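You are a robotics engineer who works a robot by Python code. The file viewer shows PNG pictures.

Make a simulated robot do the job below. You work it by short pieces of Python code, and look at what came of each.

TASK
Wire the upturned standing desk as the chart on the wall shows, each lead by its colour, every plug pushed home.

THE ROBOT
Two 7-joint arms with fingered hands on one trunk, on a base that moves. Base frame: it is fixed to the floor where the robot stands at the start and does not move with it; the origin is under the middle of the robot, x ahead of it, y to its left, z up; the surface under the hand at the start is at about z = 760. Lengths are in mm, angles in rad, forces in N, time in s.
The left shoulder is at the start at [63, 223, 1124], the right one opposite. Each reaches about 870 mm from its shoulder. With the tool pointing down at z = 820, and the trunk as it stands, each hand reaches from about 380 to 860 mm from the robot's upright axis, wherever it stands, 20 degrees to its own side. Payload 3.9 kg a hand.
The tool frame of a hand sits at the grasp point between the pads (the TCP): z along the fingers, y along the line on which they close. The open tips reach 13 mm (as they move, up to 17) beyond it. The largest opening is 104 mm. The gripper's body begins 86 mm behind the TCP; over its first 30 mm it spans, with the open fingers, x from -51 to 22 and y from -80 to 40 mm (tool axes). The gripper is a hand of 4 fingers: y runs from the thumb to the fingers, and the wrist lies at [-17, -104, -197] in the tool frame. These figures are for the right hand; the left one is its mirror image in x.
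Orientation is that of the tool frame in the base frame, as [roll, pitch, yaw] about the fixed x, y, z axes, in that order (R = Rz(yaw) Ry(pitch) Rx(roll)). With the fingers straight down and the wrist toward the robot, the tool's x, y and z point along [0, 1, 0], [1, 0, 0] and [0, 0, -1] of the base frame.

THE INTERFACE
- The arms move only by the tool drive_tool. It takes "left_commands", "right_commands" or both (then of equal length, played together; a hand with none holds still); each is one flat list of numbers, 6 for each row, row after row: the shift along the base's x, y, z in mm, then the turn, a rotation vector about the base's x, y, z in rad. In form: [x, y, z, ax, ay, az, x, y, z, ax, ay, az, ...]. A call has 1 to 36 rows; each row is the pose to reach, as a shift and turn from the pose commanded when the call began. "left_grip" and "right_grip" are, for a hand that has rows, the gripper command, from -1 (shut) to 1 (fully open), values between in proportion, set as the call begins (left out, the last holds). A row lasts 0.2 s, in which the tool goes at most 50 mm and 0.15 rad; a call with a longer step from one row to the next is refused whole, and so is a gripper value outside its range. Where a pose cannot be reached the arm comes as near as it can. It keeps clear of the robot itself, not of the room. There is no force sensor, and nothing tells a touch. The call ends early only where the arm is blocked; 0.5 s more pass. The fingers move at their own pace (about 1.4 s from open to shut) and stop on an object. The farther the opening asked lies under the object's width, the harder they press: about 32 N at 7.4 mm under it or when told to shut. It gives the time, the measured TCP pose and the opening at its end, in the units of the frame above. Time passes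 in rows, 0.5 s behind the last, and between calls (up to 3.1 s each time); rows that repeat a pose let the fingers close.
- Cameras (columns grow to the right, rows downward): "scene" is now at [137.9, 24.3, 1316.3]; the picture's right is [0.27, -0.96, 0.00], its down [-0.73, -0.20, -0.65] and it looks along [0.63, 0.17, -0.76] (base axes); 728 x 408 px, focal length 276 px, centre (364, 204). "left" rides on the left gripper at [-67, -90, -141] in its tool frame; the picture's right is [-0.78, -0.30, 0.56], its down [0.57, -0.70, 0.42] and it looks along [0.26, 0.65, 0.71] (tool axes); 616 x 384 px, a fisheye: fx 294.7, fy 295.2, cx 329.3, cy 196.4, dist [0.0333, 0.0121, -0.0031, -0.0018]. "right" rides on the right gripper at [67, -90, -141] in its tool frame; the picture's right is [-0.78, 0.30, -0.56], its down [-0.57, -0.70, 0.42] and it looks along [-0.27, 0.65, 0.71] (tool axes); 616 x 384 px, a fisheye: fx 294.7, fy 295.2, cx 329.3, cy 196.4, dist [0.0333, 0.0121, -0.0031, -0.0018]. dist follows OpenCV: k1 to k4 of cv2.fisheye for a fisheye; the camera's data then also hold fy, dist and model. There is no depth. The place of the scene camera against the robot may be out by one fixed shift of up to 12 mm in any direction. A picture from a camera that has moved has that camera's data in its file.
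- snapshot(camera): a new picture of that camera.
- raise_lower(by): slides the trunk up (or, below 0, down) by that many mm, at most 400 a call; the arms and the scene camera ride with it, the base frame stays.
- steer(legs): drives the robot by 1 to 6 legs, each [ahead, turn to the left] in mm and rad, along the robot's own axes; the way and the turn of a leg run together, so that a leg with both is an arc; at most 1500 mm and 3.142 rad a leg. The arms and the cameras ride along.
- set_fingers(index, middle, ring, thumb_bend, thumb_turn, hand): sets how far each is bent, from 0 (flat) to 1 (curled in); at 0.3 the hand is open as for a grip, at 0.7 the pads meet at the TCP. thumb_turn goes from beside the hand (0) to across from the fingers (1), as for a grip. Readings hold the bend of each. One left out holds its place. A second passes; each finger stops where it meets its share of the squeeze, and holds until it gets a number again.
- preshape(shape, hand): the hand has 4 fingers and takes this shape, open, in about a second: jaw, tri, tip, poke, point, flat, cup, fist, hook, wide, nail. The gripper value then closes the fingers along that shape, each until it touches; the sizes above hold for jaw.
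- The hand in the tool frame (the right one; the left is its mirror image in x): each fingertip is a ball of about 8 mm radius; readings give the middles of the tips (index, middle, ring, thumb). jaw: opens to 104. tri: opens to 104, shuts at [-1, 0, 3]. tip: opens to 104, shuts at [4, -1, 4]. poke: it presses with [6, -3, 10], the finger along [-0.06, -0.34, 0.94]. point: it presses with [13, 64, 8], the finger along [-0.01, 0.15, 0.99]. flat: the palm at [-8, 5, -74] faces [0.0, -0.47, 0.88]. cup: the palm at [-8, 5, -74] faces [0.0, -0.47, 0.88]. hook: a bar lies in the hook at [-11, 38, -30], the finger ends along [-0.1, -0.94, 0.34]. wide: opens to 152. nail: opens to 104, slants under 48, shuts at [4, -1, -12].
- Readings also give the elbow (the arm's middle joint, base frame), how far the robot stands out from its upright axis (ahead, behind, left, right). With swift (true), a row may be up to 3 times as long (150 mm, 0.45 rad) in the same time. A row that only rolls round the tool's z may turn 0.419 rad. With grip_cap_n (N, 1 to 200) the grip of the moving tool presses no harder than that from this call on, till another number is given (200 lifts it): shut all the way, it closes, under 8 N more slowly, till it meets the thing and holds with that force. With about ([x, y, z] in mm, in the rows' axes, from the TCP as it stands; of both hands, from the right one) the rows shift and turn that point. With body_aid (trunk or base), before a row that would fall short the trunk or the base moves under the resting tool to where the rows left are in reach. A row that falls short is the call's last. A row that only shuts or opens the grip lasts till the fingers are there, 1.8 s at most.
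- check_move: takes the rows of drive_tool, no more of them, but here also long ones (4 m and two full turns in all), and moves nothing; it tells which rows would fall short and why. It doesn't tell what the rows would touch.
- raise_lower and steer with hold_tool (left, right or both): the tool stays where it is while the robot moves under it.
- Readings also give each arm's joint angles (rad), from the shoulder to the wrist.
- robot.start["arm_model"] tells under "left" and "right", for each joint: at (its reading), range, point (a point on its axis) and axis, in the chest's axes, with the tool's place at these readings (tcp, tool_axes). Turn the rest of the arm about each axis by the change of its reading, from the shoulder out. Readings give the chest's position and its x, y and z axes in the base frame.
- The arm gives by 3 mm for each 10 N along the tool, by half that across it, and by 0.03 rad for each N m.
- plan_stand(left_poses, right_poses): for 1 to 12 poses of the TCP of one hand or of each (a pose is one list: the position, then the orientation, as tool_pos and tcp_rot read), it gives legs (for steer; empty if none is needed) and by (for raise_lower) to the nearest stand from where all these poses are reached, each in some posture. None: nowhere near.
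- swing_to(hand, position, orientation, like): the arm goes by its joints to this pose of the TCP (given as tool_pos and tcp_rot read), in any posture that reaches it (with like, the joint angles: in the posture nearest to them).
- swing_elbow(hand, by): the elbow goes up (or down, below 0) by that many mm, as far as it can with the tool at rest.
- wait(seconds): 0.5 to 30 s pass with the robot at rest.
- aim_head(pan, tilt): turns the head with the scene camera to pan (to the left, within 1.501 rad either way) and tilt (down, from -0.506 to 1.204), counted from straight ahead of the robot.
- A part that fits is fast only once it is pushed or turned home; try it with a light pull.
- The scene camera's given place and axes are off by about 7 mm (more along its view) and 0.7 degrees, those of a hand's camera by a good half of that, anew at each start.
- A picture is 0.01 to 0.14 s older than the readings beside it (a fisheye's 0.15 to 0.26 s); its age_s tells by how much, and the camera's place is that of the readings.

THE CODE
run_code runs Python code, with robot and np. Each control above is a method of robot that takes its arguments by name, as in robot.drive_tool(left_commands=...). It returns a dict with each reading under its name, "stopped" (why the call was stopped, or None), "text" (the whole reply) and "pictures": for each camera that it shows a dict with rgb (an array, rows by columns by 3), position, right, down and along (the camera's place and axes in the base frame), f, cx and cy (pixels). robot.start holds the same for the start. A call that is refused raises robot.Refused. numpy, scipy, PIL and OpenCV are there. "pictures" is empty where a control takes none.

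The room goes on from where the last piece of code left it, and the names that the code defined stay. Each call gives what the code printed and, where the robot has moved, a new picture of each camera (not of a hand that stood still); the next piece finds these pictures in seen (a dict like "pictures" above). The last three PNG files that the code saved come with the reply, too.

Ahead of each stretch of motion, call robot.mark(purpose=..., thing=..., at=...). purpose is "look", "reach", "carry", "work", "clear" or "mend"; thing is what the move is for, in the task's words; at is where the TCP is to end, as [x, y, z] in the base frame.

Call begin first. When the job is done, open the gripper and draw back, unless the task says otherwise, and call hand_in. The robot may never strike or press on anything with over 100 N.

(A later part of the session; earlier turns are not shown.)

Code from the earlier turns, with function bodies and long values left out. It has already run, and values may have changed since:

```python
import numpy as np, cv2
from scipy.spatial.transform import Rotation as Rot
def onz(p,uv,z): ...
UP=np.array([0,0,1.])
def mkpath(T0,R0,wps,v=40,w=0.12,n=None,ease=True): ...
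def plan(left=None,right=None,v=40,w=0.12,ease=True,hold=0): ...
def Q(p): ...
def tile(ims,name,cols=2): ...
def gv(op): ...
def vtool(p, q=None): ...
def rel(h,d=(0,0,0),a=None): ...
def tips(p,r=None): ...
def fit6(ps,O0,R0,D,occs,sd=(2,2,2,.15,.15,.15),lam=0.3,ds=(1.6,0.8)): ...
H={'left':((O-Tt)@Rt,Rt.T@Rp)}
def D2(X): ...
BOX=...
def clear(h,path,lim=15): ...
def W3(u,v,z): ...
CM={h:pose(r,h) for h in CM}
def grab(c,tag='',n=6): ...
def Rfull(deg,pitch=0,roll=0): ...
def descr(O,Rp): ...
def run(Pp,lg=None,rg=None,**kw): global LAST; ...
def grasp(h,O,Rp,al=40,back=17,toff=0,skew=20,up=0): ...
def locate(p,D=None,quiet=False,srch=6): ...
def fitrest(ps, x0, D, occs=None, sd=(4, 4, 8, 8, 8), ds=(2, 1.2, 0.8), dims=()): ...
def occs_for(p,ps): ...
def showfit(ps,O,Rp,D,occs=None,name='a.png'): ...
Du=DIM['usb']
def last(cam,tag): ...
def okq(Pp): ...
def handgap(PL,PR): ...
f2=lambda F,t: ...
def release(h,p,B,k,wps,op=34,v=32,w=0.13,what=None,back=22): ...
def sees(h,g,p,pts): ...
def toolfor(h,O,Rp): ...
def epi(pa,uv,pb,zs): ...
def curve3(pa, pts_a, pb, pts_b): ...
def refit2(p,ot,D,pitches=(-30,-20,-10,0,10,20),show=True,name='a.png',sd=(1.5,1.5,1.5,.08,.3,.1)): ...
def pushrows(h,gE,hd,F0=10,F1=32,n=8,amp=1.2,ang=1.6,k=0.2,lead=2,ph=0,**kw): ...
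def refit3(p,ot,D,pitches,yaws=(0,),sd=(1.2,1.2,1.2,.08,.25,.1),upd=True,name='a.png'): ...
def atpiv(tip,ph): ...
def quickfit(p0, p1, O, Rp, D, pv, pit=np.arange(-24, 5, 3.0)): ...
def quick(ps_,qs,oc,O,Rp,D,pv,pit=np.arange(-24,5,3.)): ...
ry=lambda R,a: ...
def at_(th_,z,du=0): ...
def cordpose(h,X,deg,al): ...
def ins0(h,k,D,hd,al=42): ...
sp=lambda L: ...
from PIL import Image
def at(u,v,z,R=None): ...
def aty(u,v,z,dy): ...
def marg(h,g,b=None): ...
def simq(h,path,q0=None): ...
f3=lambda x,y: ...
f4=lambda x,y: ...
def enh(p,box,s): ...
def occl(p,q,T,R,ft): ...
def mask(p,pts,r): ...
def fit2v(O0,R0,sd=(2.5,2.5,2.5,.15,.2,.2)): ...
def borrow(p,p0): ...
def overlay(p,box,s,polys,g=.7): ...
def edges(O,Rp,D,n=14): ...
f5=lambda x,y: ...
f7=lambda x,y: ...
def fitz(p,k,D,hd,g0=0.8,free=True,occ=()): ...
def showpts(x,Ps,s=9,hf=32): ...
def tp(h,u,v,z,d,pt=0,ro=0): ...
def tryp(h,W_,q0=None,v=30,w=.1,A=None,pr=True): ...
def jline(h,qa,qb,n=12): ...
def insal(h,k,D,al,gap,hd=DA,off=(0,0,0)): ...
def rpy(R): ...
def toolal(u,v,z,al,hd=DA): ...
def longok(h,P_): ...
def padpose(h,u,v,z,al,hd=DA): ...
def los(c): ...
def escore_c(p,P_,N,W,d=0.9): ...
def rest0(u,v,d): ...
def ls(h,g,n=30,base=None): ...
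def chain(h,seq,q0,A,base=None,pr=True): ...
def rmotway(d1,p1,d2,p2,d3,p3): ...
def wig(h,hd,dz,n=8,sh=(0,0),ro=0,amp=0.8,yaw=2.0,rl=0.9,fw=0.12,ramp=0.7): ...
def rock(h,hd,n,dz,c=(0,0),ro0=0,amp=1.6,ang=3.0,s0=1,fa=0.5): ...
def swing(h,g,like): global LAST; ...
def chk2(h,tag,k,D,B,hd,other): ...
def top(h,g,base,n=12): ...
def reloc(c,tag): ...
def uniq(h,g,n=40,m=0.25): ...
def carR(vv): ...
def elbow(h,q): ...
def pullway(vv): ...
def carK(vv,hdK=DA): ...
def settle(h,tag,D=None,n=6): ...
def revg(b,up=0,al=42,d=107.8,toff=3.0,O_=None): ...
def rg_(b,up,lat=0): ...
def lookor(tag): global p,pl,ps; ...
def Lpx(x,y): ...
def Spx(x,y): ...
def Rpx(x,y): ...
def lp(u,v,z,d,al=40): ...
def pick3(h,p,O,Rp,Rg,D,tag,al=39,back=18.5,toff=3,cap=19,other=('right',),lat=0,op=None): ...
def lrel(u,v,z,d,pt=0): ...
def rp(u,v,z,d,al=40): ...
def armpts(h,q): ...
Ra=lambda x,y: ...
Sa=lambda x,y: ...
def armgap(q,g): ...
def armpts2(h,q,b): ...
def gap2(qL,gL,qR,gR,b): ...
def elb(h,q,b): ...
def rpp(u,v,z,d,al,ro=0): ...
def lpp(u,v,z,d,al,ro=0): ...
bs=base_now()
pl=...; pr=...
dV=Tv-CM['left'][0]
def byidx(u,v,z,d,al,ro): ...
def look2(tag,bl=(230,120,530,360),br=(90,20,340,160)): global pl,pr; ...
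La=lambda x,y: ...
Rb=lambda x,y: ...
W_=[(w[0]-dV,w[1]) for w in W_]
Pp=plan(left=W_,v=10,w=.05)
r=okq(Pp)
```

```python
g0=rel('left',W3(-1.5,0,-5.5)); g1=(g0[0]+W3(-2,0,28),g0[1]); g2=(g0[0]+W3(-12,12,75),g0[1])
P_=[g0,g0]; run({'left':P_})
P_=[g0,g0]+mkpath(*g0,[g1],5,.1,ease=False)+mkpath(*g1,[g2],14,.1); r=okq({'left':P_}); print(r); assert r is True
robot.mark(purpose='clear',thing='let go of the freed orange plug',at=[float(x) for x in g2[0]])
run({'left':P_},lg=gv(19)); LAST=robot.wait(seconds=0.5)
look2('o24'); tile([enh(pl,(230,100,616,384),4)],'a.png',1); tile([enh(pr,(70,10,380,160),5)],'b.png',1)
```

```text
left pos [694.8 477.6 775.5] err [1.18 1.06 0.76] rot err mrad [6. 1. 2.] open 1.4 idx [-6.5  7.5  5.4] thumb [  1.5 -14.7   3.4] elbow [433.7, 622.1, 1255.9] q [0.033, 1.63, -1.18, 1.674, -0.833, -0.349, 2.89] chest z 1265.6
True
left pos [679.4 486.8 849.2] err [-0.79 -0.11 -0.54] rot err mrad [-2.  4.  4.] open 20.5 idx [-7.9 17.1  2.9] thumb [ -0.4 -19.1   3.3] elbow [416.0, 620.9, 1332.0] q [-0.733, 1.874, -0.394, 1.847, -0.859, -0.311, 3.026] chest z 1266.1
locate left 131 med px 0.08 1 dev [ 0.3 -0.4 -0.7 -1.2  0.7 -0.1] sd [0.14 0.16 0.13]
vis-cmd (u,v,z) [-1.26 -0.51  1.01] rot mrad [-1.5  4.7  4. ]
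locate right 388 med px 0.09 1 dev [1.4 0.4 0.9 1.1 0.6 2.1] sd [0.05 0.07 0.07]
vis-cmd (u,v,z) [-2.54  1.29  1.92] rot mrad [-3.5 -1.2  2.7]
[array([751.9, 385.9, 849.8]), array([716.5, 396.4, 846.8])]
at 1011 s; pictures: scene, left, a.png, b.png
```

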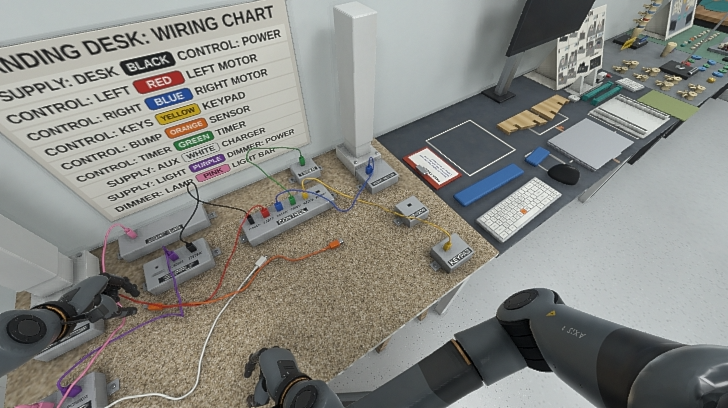

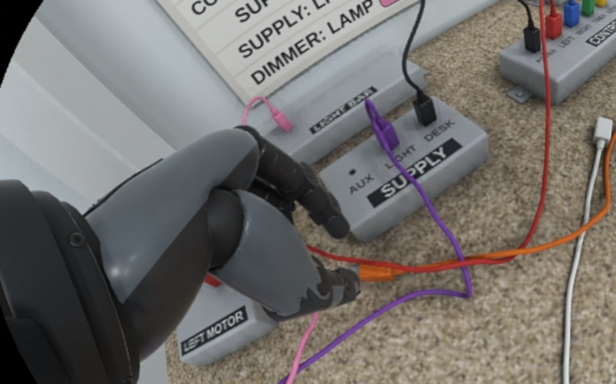

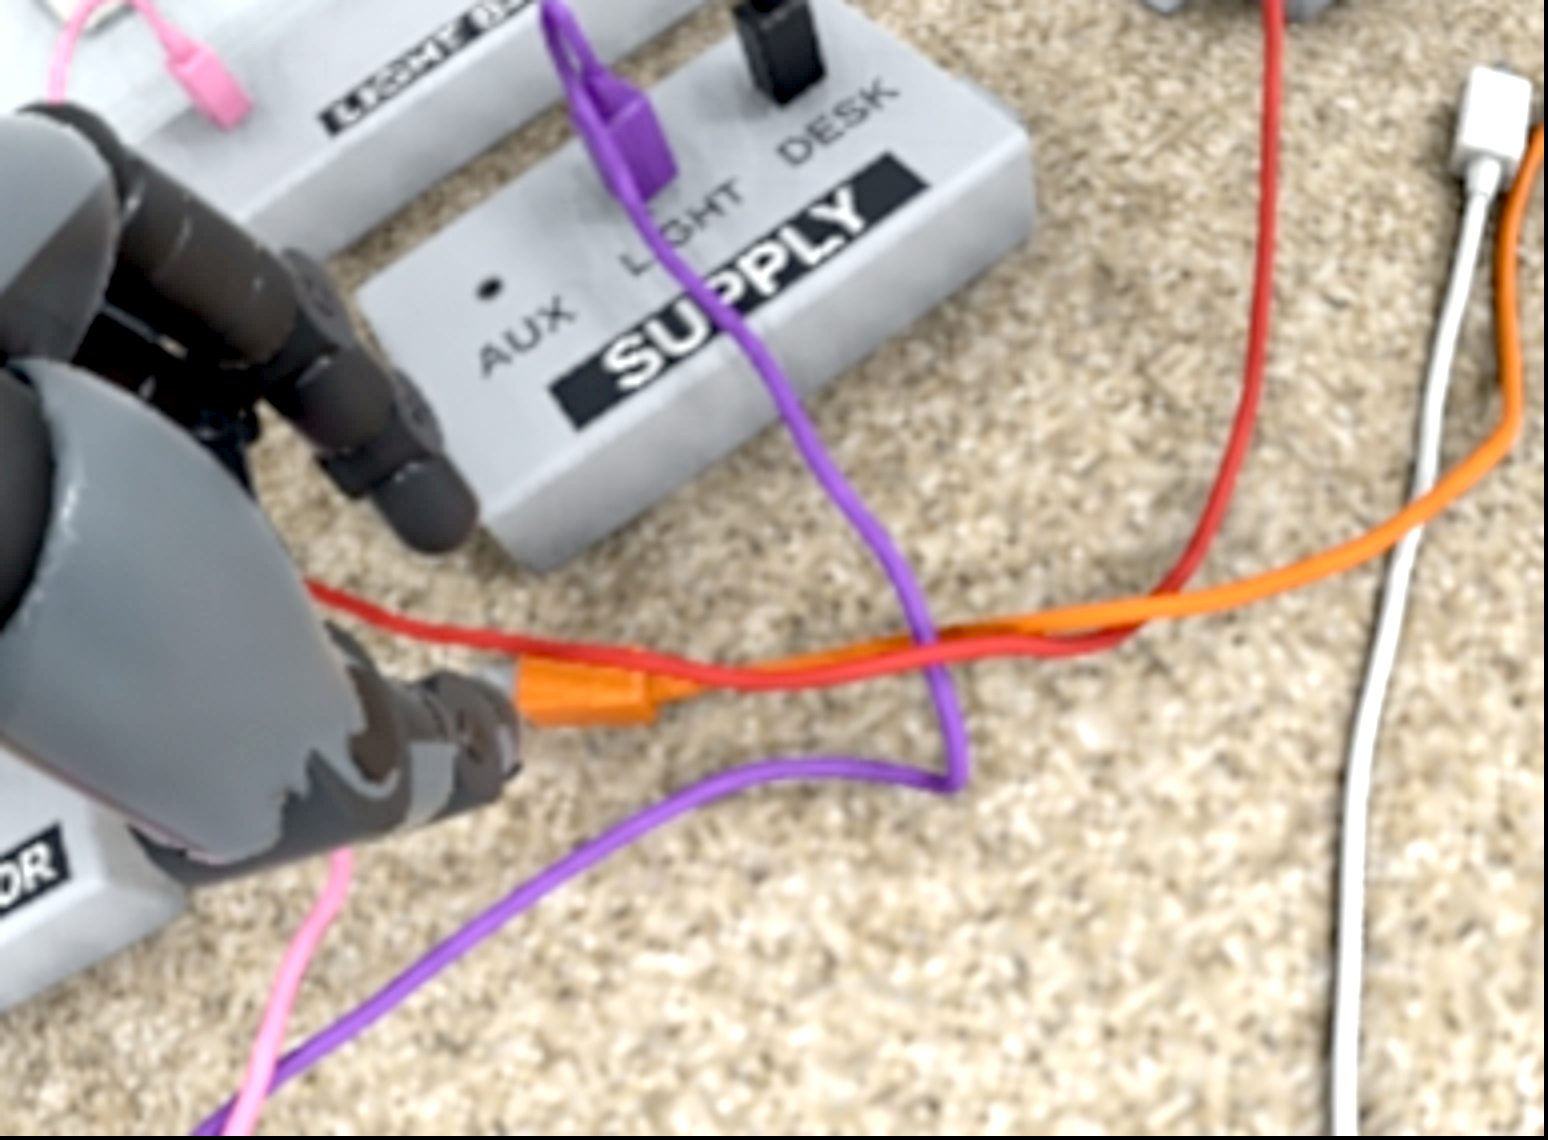

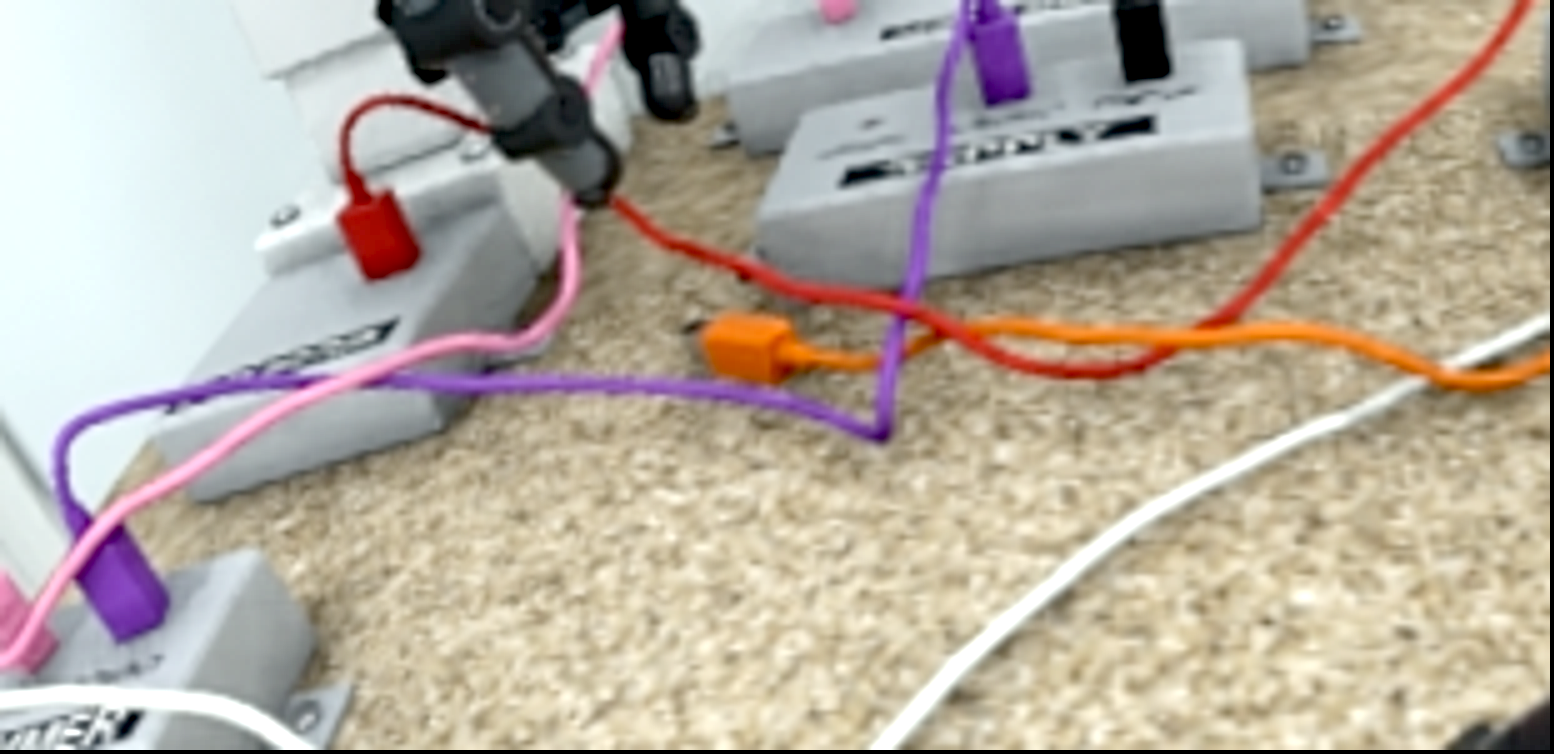

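```python
print('low leg'); low=curve3(pl,[La(*x) for x in [(400,990),(520,895),(650,815),(780,770),(880,773),(950,787)]],pr,[Rb(*x) for x in [(350,381),(500,383),(620,386),(740,393),(810,408),(880,437)]])
print('LIGHT leg'); lg_=curve3(pl,[La(*x) for x in [(720,310),(800,430),(880,545),(930,640),(955,730)]],pr,[Rb(*x) for x in [(950,60),(935,180),(915,265),(900,320),(888,380),(883,425)]])
print('red'); rd=curve3(pl,[La(*x) for x in [(320,592),(420,630),(600,657),(760,683),(930,655),(1080,645),(1190,570),(1250,400)]],pr,[Rb(*x) for x in [(615,205),(665,243),(800,290),(900,305),(1000,358),(1100,373),(1190,340),(1260,285),(1350,180)]])
ps=locate(grab('scene','o24',10),quiet=True)
X=onz(Q(ps),np.array([339,243.]),769); print(D2(X)); ONO,ONR=fitrest([ps],[X[0],X[1],-85,0,0],Du); showfit([ps],ONO,ONR,Du)
Image.fromarray(enh(ps,(120,210,380,340),7)).save('b.png')
```

```text
low leg
[329.62 347.12] [701.7 438.4 802.8] t 1.0 0.0
[359.62 323.38] [711.4 414.5 789.1] t 1.9 0.5
[392.12 303.38] [715.9 387.6 777.5] t 2.8 0.1
[424.62 292.12] [712.2 362.1 768.7] t 4.0 0.1
[449.62 292.88] [701.2 346.1 765.2] t 4.8 0.0
[467.12 296.38] [689.3 337.9 770.1] t 5.0 2.7
LIGHT leg
[409.62 177.12] [779.7 322.  814.9] t 0.5 0.0
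[429.62 207.12] [752.4 323.7 805.5] t 1.2 0.1
[449.62 235.88] [725.4 325.  801.6] t 1.8 0.0
[462.12 259.62] [707.2 327.6 796.2] t 2.7 0.0
[468.38 282.12] [693.9 332.1 786.3] t 3.8 0.1
red
[309.62 247.62] [784.2 421.8 805.8] t 0.3 0.2
[334.62 257.12] [764.1 406.3 803.7] t 1.0 0.0
[379.62 263.88] [738.6 378.3 801.6] t 1.5 0.3
[419.62 270.38] [716.6 356.5 802. ] t 2.0 0.3
[462.12 263.38] [704.2 329.5 798.3] t 2.9 0.1
[499.62 260.88] [693.4 304.2 783.7] t 4.0 0.0
[527.12 242.12] [693.4 276.1 776.5] t 5.2 0.1
[542.12 199.62] [710.4 243.8 781.8] t 6.8 0.4
[655.28 -72.23 769.  ]
O [662.39  13.29 771.6 ] desk [658.67 -71.33 771.6 ] dir -81.9 pitch(nose down) -4.1 roll 13.8
score 67.1 {}
at 1011 s; pictures: a.png, b.png
```

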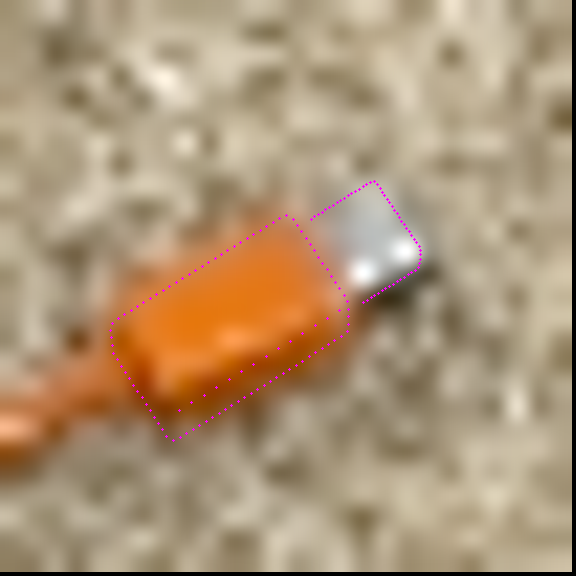

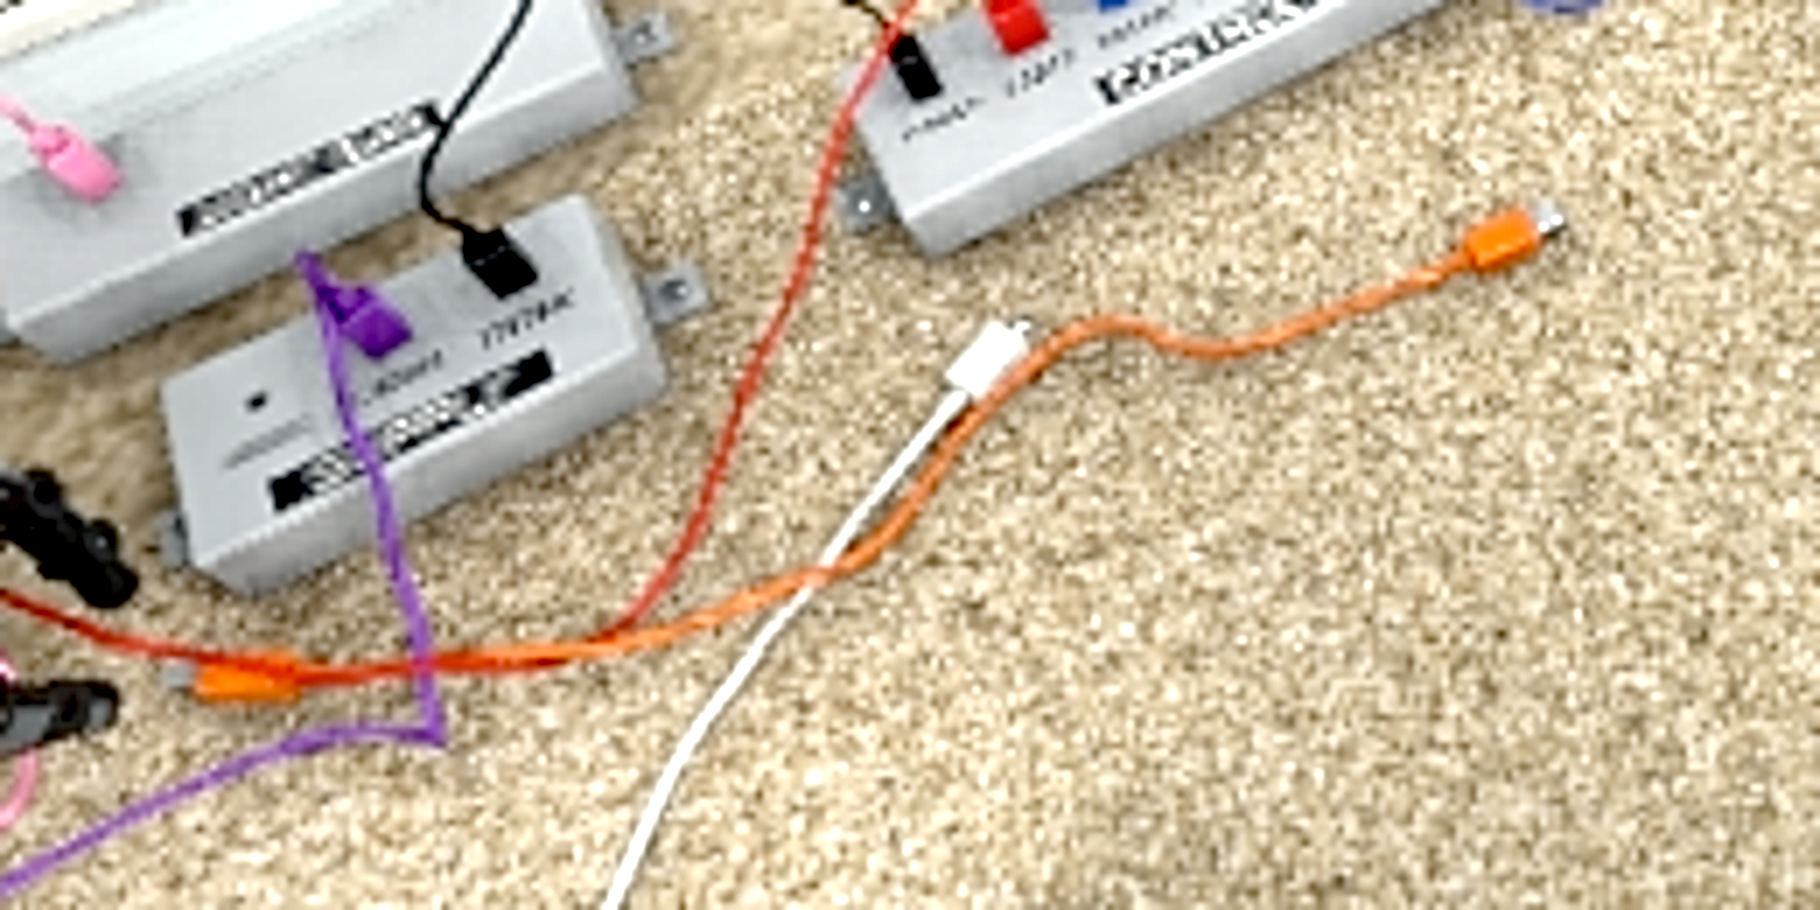

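```python
print('orange'); og=curve3(pl,[La(*x) for x in [(690,688),(790,662),(900,640),(1020,622),(1170,605),(1300,575),(1415,515)]],pr,[Rb(*x) for x in [(815,358),(870,362),(930,338),(990,325),(1100,332),(1200,333),(1310,330),(1400,365),(1470,383)]])
X=onz(Q(pl),La(520,690),770); OFO,OFR=fitrest([pl,pr],[X[0],X[1],75,0,85],Du,occs_for(pl,[pl,pr]))
```

```text
orange
[402.12 271.62] [738.8 367.  768.4] t 0.0 4.2
[427.12 265.12] [730.2 348.4 769.2] t 1.0 0.3
[454.62 259.62] [716.6 329.4 779.6] t 1.8 0.0
[484.62 255.12] [702.5 311.2 788.3] t 2.7 0.4
[522.12 250.88] [686.3 290.  793.7] t 3.5 0.1
[554.62 243.38] [674.9 269.2 795.7] t 4.3 0.3
[583.38 228.38] [668.9 244.8 795.4] t 5.4 0.0
O [699.87 491.65 770.73] desk [756.87 398.34 770.73] dir 67.4 pitch(nose down) -1.8 roll 86.9
score 57.0 {}
at 1011 s; pictures: none, as the robot has not moved
```

```python
gOh=grasp('left',ONO,Rfull(-82,0,4),39,18.5,3,14,24); gOh=(gOh[0]-W3(-1.5,-0.5,2),gOh[1])
WL=[lpp(715,330,885,-85,8),lpp(680,100,870,-88,20),(gOh[0]+W3(0,15,25),gOh[1]),gOh]
P_,q,f,mm=tryp('left',WL); clear('left',P_,25); print(handgap(P_,[CM['right']]*len(P_)))
Pp=plan(left=WL,v=36); r=okq(Pp); print(len(Pp['left']),r); assert r is True
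robot.mark(purpose='reach',thing='the orange plug for CONTROL BUMP',at=[float(x) for x in gOh[0]-UP*24])
run(Pp,lg=gv(25)); LAST=robot.wait(seconds=0.5)
pl=settle('left','o25'); pr=settle('right','o25'); ps=locate(grab('scene','o25',8),quiet=True); oc=occs_for(pl,[pl,pr])
ONO,ONR=fitrest([pl,pr],[ONO[0],ONO[1],-82,0,8],Du,oc); showfit([pl,pr],ONO,ONR,Du,oc)
```

```text
19 fail [0, 4, 5, 6, 7, 8, 9, 10, 11, 12, 13, 14, 15, 16, 17, 18] margin 0.10 worst 190 [-1.05  2.47  0.74  2.24  0.18 -1.35  2.9 ]
clear left []
45
16 True
left pos [660.2  38.1 797.5] err [0.01 0.51 0.64] rot err mrad [ 2. -0. -0.] open 25.2 idx [-8.6 20.   4.2] thumb [  0.5 -22.    3.2] elbow [409.7, 451.2, 1009.7] q [0.145, 0.546, -0.986, 1.691, -0.449, -0.97, 2.363] chest z 1264.2
locate left 204 med px 0.05 1 dev [0.5 0.  0.1 1.6 0.3 0.6] sd [0.07 0.07 0.08]
vis-cmd (u,v,z) [-0.96  0.13  1.39] rot mrad [ 2.2 -0.3 -1.6]
locate right 254 med px 0.09 0 dev [1.2 0.5 0.8 1.3 0.4 2. ] sd [0.08 0.08 0.08]
vis-cmd (u,v,z) [-2.55  1.04  1.88] rot mrad [-3.3 -1.4  2.5]
O [663.86  13.24 769.94] desk [660.12 -71.57 769.94] dir -83.7 pitch(nose down) 2.4 roll 17.4
score 43.2 {}
at 1015 s; pictures: scene, left, a.png
```

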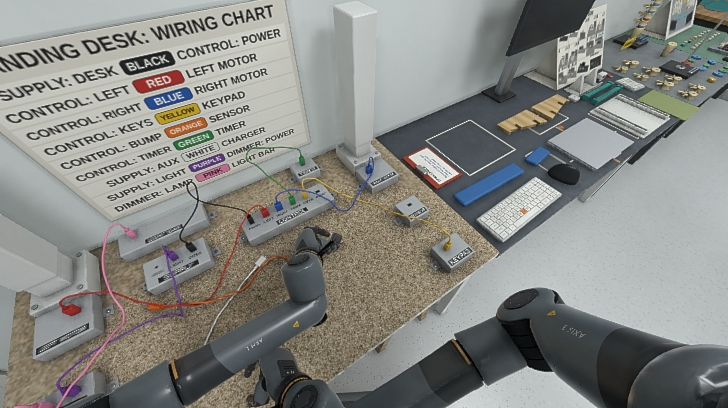

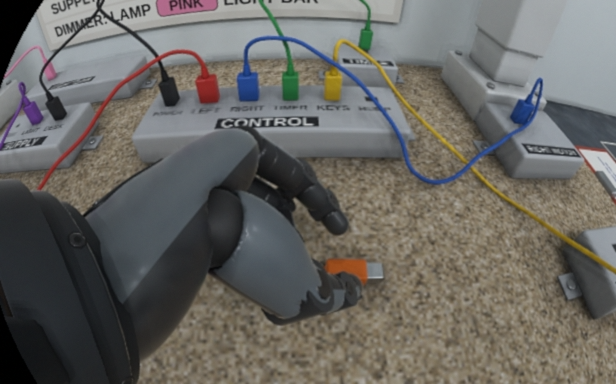

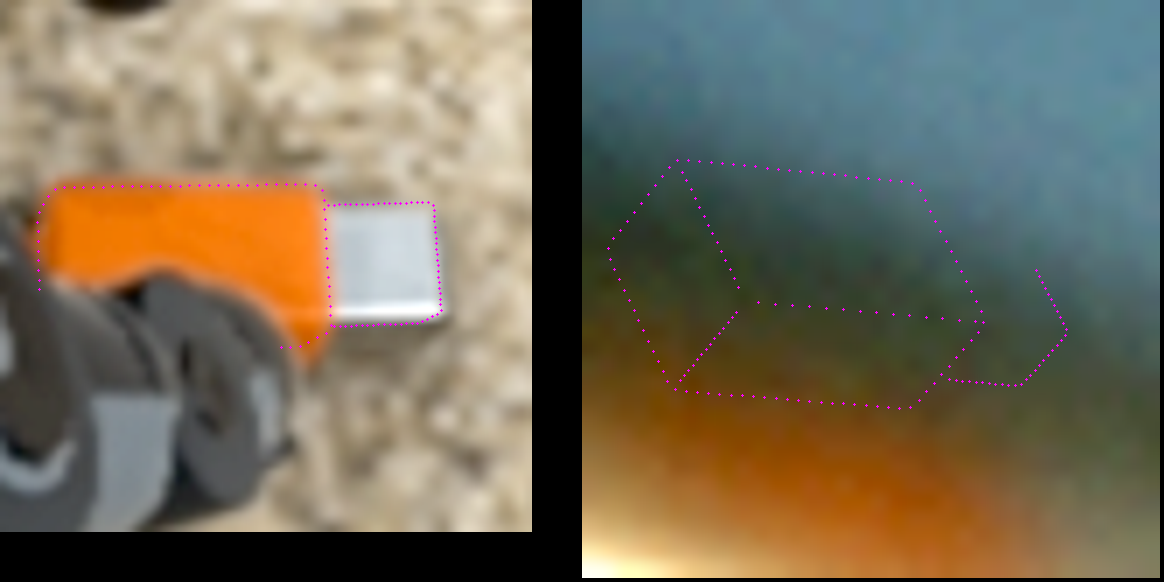

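```python
ps24=last('scene','o24'); oc=[occs_for(pl,[pl])[0],None]
for ro in (-8,0,8):
    O_,R_=fitrest([pl,ps24],[ONO[0],ONO[1],-83,0,ro],Du,oc,sd=(4,4,8,4,8))
ONO,ONR=fitrest([pl,ps24],[ONO[0],ONO[1],-83,0,0],Du,oc,sd=(4,4,8,4,8)); showfit([pl,ps24],ONO,ONR,Du,oc)
```

```text
O [664.18  12.97 769.15] desk [660.41 -71.87 769.15] dir -82.9 pitch(nose down) 0.0 roll 7.5
score 62.1 {}
O [663.82  13.12 769.98] desk [660.07 -71.68 769.98] dir -84.5 pitch(nose down) 0.0 roll 17.0
score 63.5 {}
O [663.82  13.21 770.05] desk [660.08 -71.59 770.05] dir -84.0 pitch(nose down) 1.1 roll 18.5
score 64.5 {}
O [663.82  13.12 769.98] desk [660.07 -71.68 769.98] dir -84.5 pitch(nose down) 0.0 roll 17.0
score 63.5 {}
at 1015 s; pictures: a.png
```

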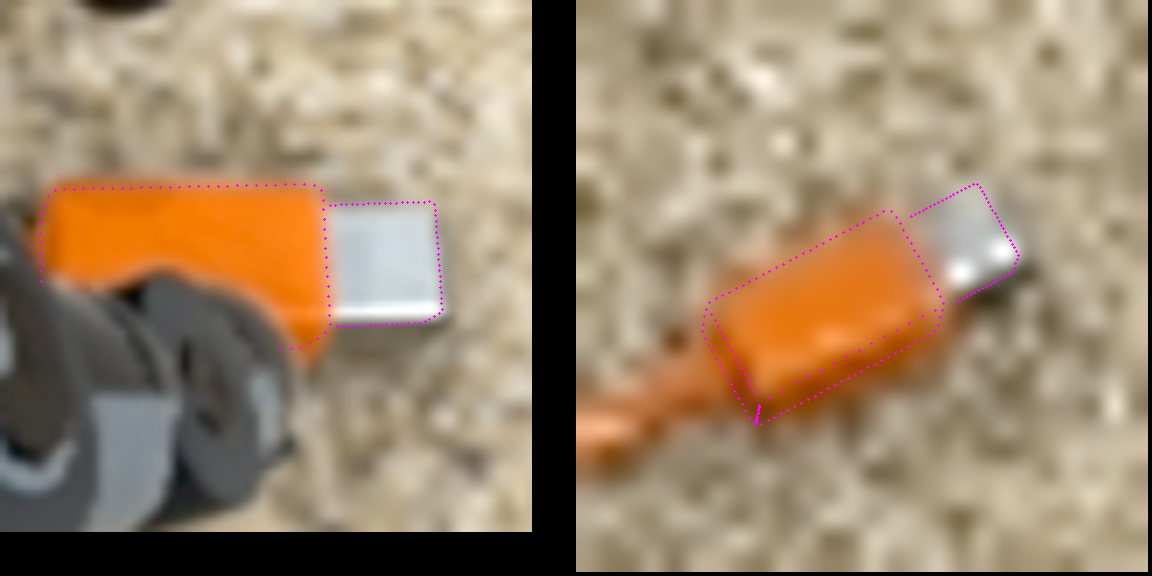

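```python
ONO,ONR=fitrest([pl,ps24],[ONO[0],ONO[1],-83,0,0],Du,oc,sd=(4,4,8,4,2))
pl,O,Rp=pick3('left',pl,ONO,ONR,Rfull(-83.5,0,3),Du,'o26',39,19,3.2,19,(),0,None)
```

```text
O [664.61  12.85 768.5 ] desk [660.82 -72.05 768.5 ] dir -82.3 pitch(nose down) -0.2 roll 0.4
score 62.1 {}
shift [  2.28  -0.84 -26.28] turn [-0.26  0.99 -1.41]
left pos [662.5  36.6 771.9] err [-0.06 -0.45  1.33] rot err mrad [-1. -0.  2.] open 25.5 idx [-8.6 20.   4.2] thumb [  0.5 -22.    3.2] elbow [412.3, 447.4, 1009.6] q [0.159, 0.534, -1.002, 1.602, -0.45, -0.888, 2.4] chest z 1264.4
left pos [662.8  36.9 772.4] err [ 0.24 -0.15  1.83] rot err mrad [-3.  2.  0.] open 6.9 idx [-7.7 12.3  5.3] thumb [  0.  -13.8   2.8] elbow [412.3, 447.4, 1009.6] q [0.159, 0.536, -1.002, 1.604, -0.45, -0.887, 2.4] chest z 1266.0
left pos [661.8  36.3 772.1] err [-0.76 -0.75  1.53] rot err mrad [-6.  0.  1.] open 6.2 idx [-7.2 10.9  3.3] thumb [  0.9 -12.6   2.9] elbow [412.3, 447.4, 1009.6] q [0.159, 0.534, -1.0, 1.606, -0.449, -0.887, 2.4] chest z 1266.1
locate left 209 med px 0.06 {} dev [-0.4  0.5 -0.2  2.7 -1.   2.6] sd [0.06 0.06 0.07]
vis-cmd (u,v,z) [-2.29 -1.7   3.69] rot mrad [-4.8  2.7  0.8]
O [662.87  11.65 768.35] desk [658.94 -73.02 768.35] dir -86.9 pitch(nose down) 2.0 roll 15.0
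PAD [[-19.3   12.83   3.13]
 [-19.14 -11.77   6.75]]
at 1019 s; pictures: scene, left, a.png
```

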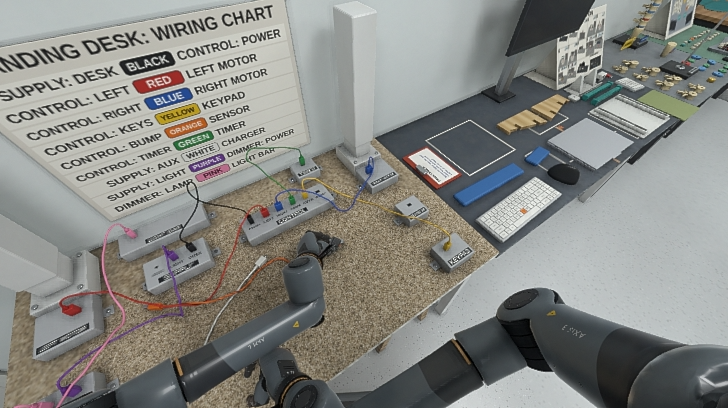

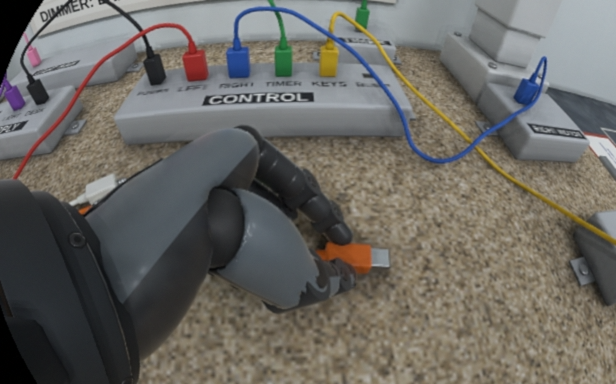

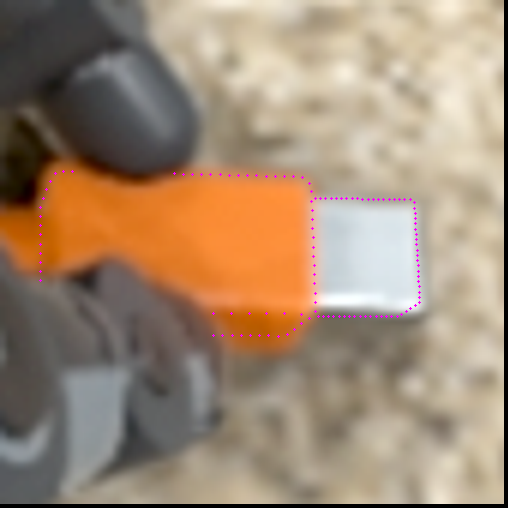

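```python
def lrel(u,v,z,d,pt=0,ro=10): return tp('left',u,v,z,d,pt,ro)
WL=[lrel(664,-85,795,-86),lrel(690,-150,832,-84),lrel(705,-208,850,-80)]
P_,q,f,mm=tryp('left',WL); BOX['ycord']=(640,790,-270,-140,762,812); clear('left',P_[1:],25); del BOX['ycord']
print(gap2(q,WL[-1],np.array(LAST['right_joint angles']),CM['right'],bs))
Pp=plan(left=WL,v=13); r=okq(Pp); print(len(Pp['left']),r); assert r is True
robot.mark(purpose='work',thing='draw the orange lead out from under the purple',at=[float(x) for x in WL[-1][0]])
run(Pp); LAST=robot.wait(seconds=0.5)
pr=settle('right','o27'); ps=locate(grab('scene','o27',8),quiet=True)
tile([enh(pr,(70,10,420,160),5)],'b.png',1)
```

```text
8 fail [] margin 0.64 worst 110 [ 0.51  0.24 -0.95  1.38 -0.17 -1.12  2.33]
clear left []
58
15 True
left pos [722.2 -93.  856.2] err [1.17 0.12 1.05] rot err mrad [2. 2. 2.] open 4.8 idx [-7.6 11.8  4.3] thumb [  4.8 -12.4   3.1] elbow [465.5, 322.8, 1023.2] q [0.51, 0.234, -0.942, 1.381, -0.176, -1.122, 2.32] chest z 1265.8
locate right 399 med px 0.08 1 dev [1.4 0.4 0.9 1.3 0.7 2.1] sd [0.05 0.07 0.07]
vis-cmd (u,v,z) [-2.48  0.98  1.9 ] rot mrad [-3.1 -1.1  2.7]
at 1023 s; pictures: scene, left, b.png
```

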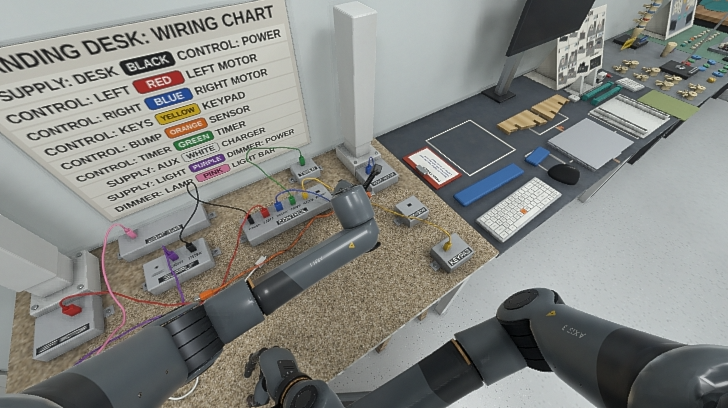

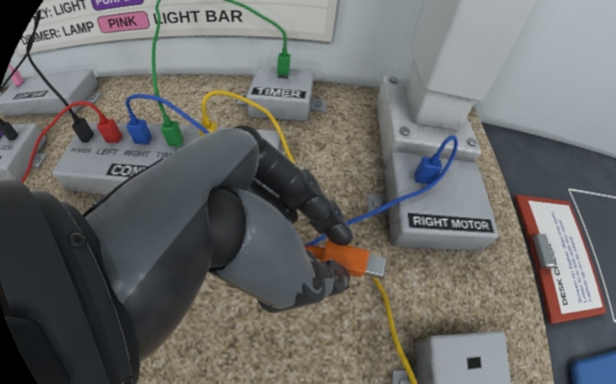

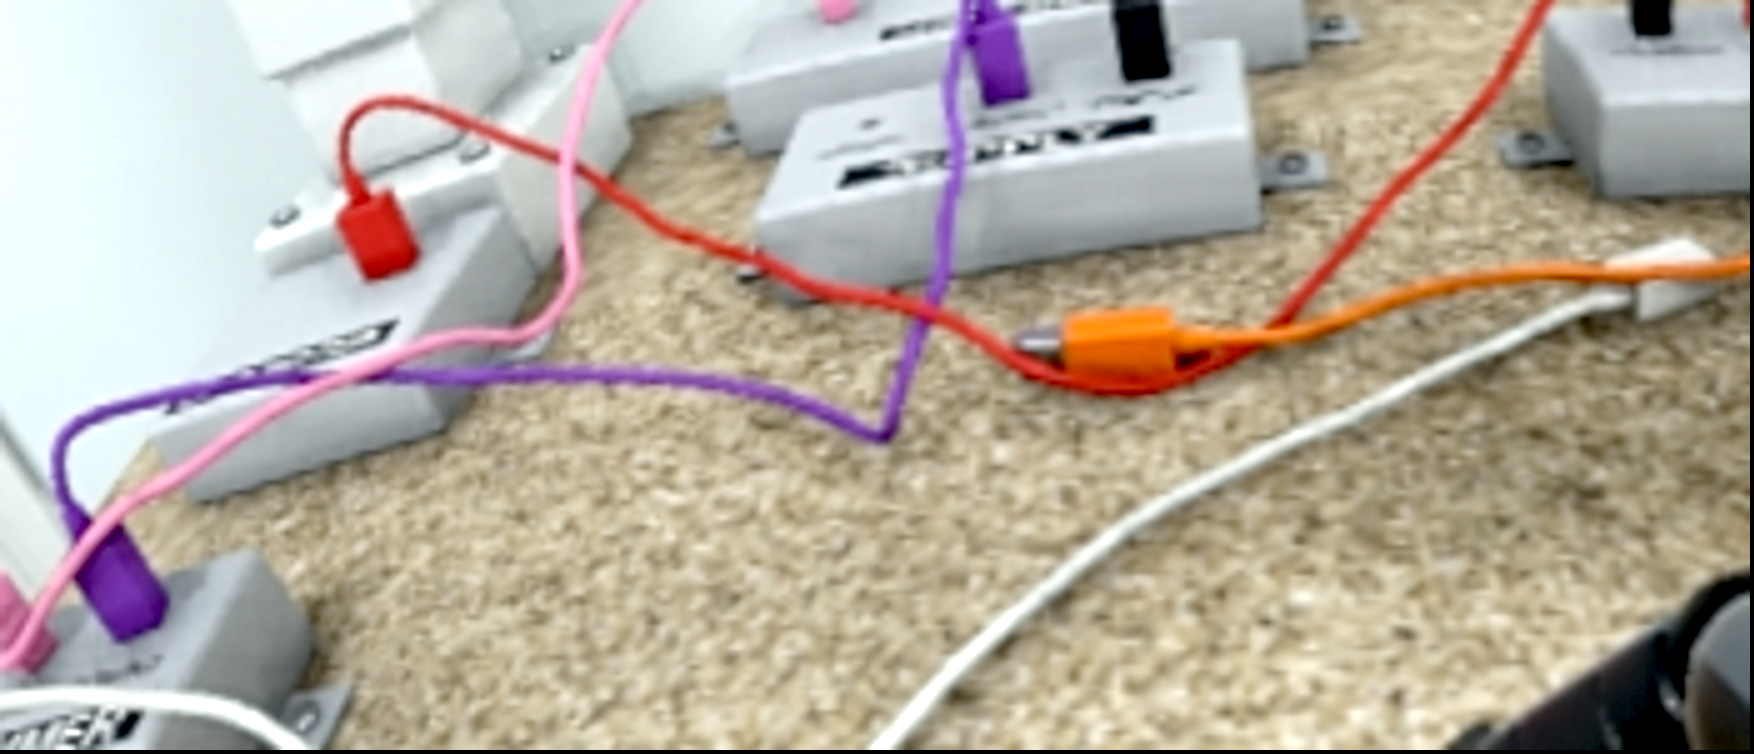

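```python
pl=settle('left','o27'); T,R=vtool(pl); O0=T+R@H['left'][0]; R0=R@H['left'][1]; oc=occs_for(pl,[pl]); best=[]
for yw in (-10,-18):
  for ro in (-20,0,20):
    Rr=R0@Rot.from_euler('zx',[yw,ro],degrees=True).as_matrix(); c=O0-R0[:,0]*19
    O_,R_,sc=fit6([pl],c+Rr[:,0]*19,Rr,Du,oc,sd=(2,2,1.5,.3,.2,.2)); best.append((sc,O_,R_)); print(yw,ro,round(sc,1),end=' '); descr(O_,R_)
sc,O,Rp=max(best,key=lambda b:b[0]); showfit([pl],O,Rp,Du,oc); print([((t-O)@Rp).round(1) for t in tips(pl,pl['r'])[::3]])
Image.fromarray(enh(pl,(280,190,420,320),8)).save('b.png')
```

```text
locate left 137 med px 0.05 1 dev [ 0.5 -0.1  0.6  1.   0.6  1.8] sd [0.14 0.11 0.11]
vis-cmd (u,v,z) [-0.89 -0.58  1.58] rot mrad [1.8 2.5 3.1]
-10 -20 54.3 O [ 720.46 -115.34  850.88] desk [ 699.86 -206.32  850.88] dir -94.4 pitch(nose down) -0.6 roll -4.3
-10 0 57.8 O [ 721.29 -115.47  850.63] desk [ 700.67 -206.55  850.63] dir -92.5 pitch(nose down) 0.3 roll 15.8
-10 20 57.8 O [ 721.9  -115.62  850.04] desk [ 701.25 -206.78  850.04] dir -92.2 pitch(nose down) 0.8 roll 32.9
-18 -20 54.4 O [ 720.22 -115.3   851.46] desk [ 699.63 -206.25  851.46] dir -94.8 pitch(nose down) -1.2 roll -3.9
-18 0 57.4 O [ 721.21 -115.46  850.76] desk [ 700.59 -206.53  850.76] dir -92.7 pitch(nose down) 0.1 roll 15.6
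-18 20 57.2 O [ 721.89 -115.71  849.97] desk [ 701.23 -206.86  849.97] dir -93.3 pitch(nose down) -0.3 roll 31.3
[array([-19.8,  13.3,  -1.6]), array([-17.1, -10.8,  10.9])]
at 1023 s; pictures: a.png, b.png
```

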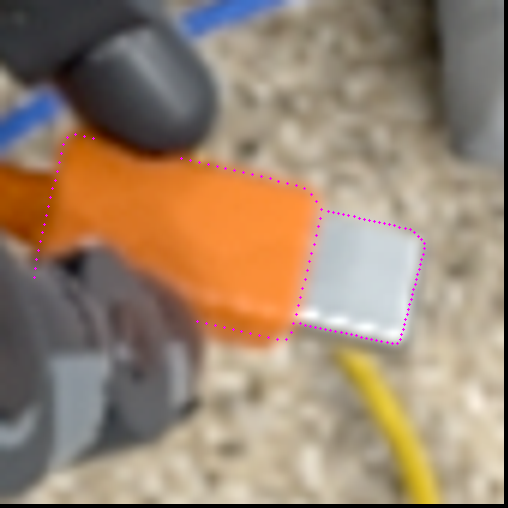

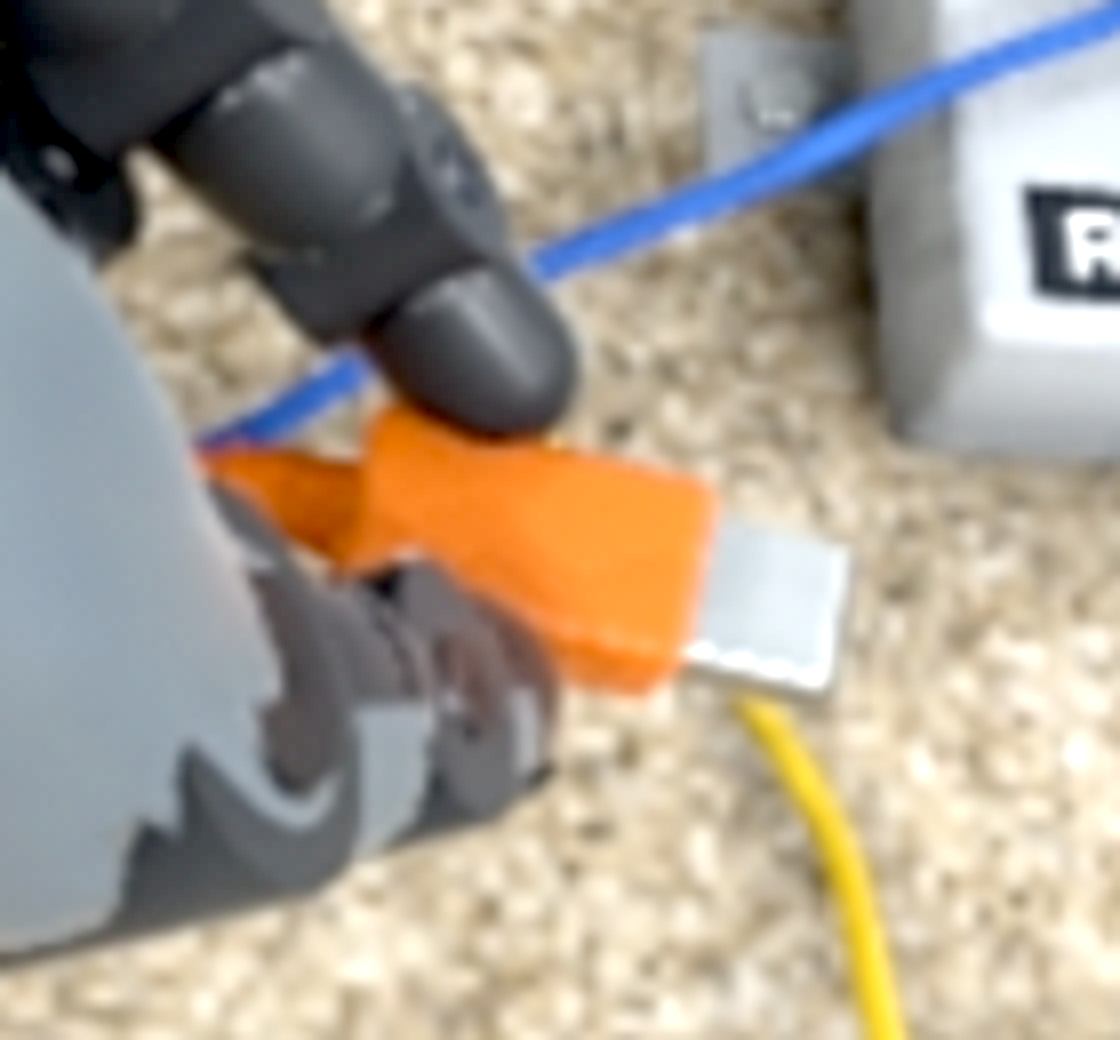

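```python
pa=last('left','o25'); pb=last('left','o18')
Image.fromarray(enh(pa,(200,10,560,230),5)).save('a.png'); Image.fromarray(enh(pb,(230,100,560,330),5)).save('b.png')
```

```text
at 1023 s; pictures: a.png, b.png
```

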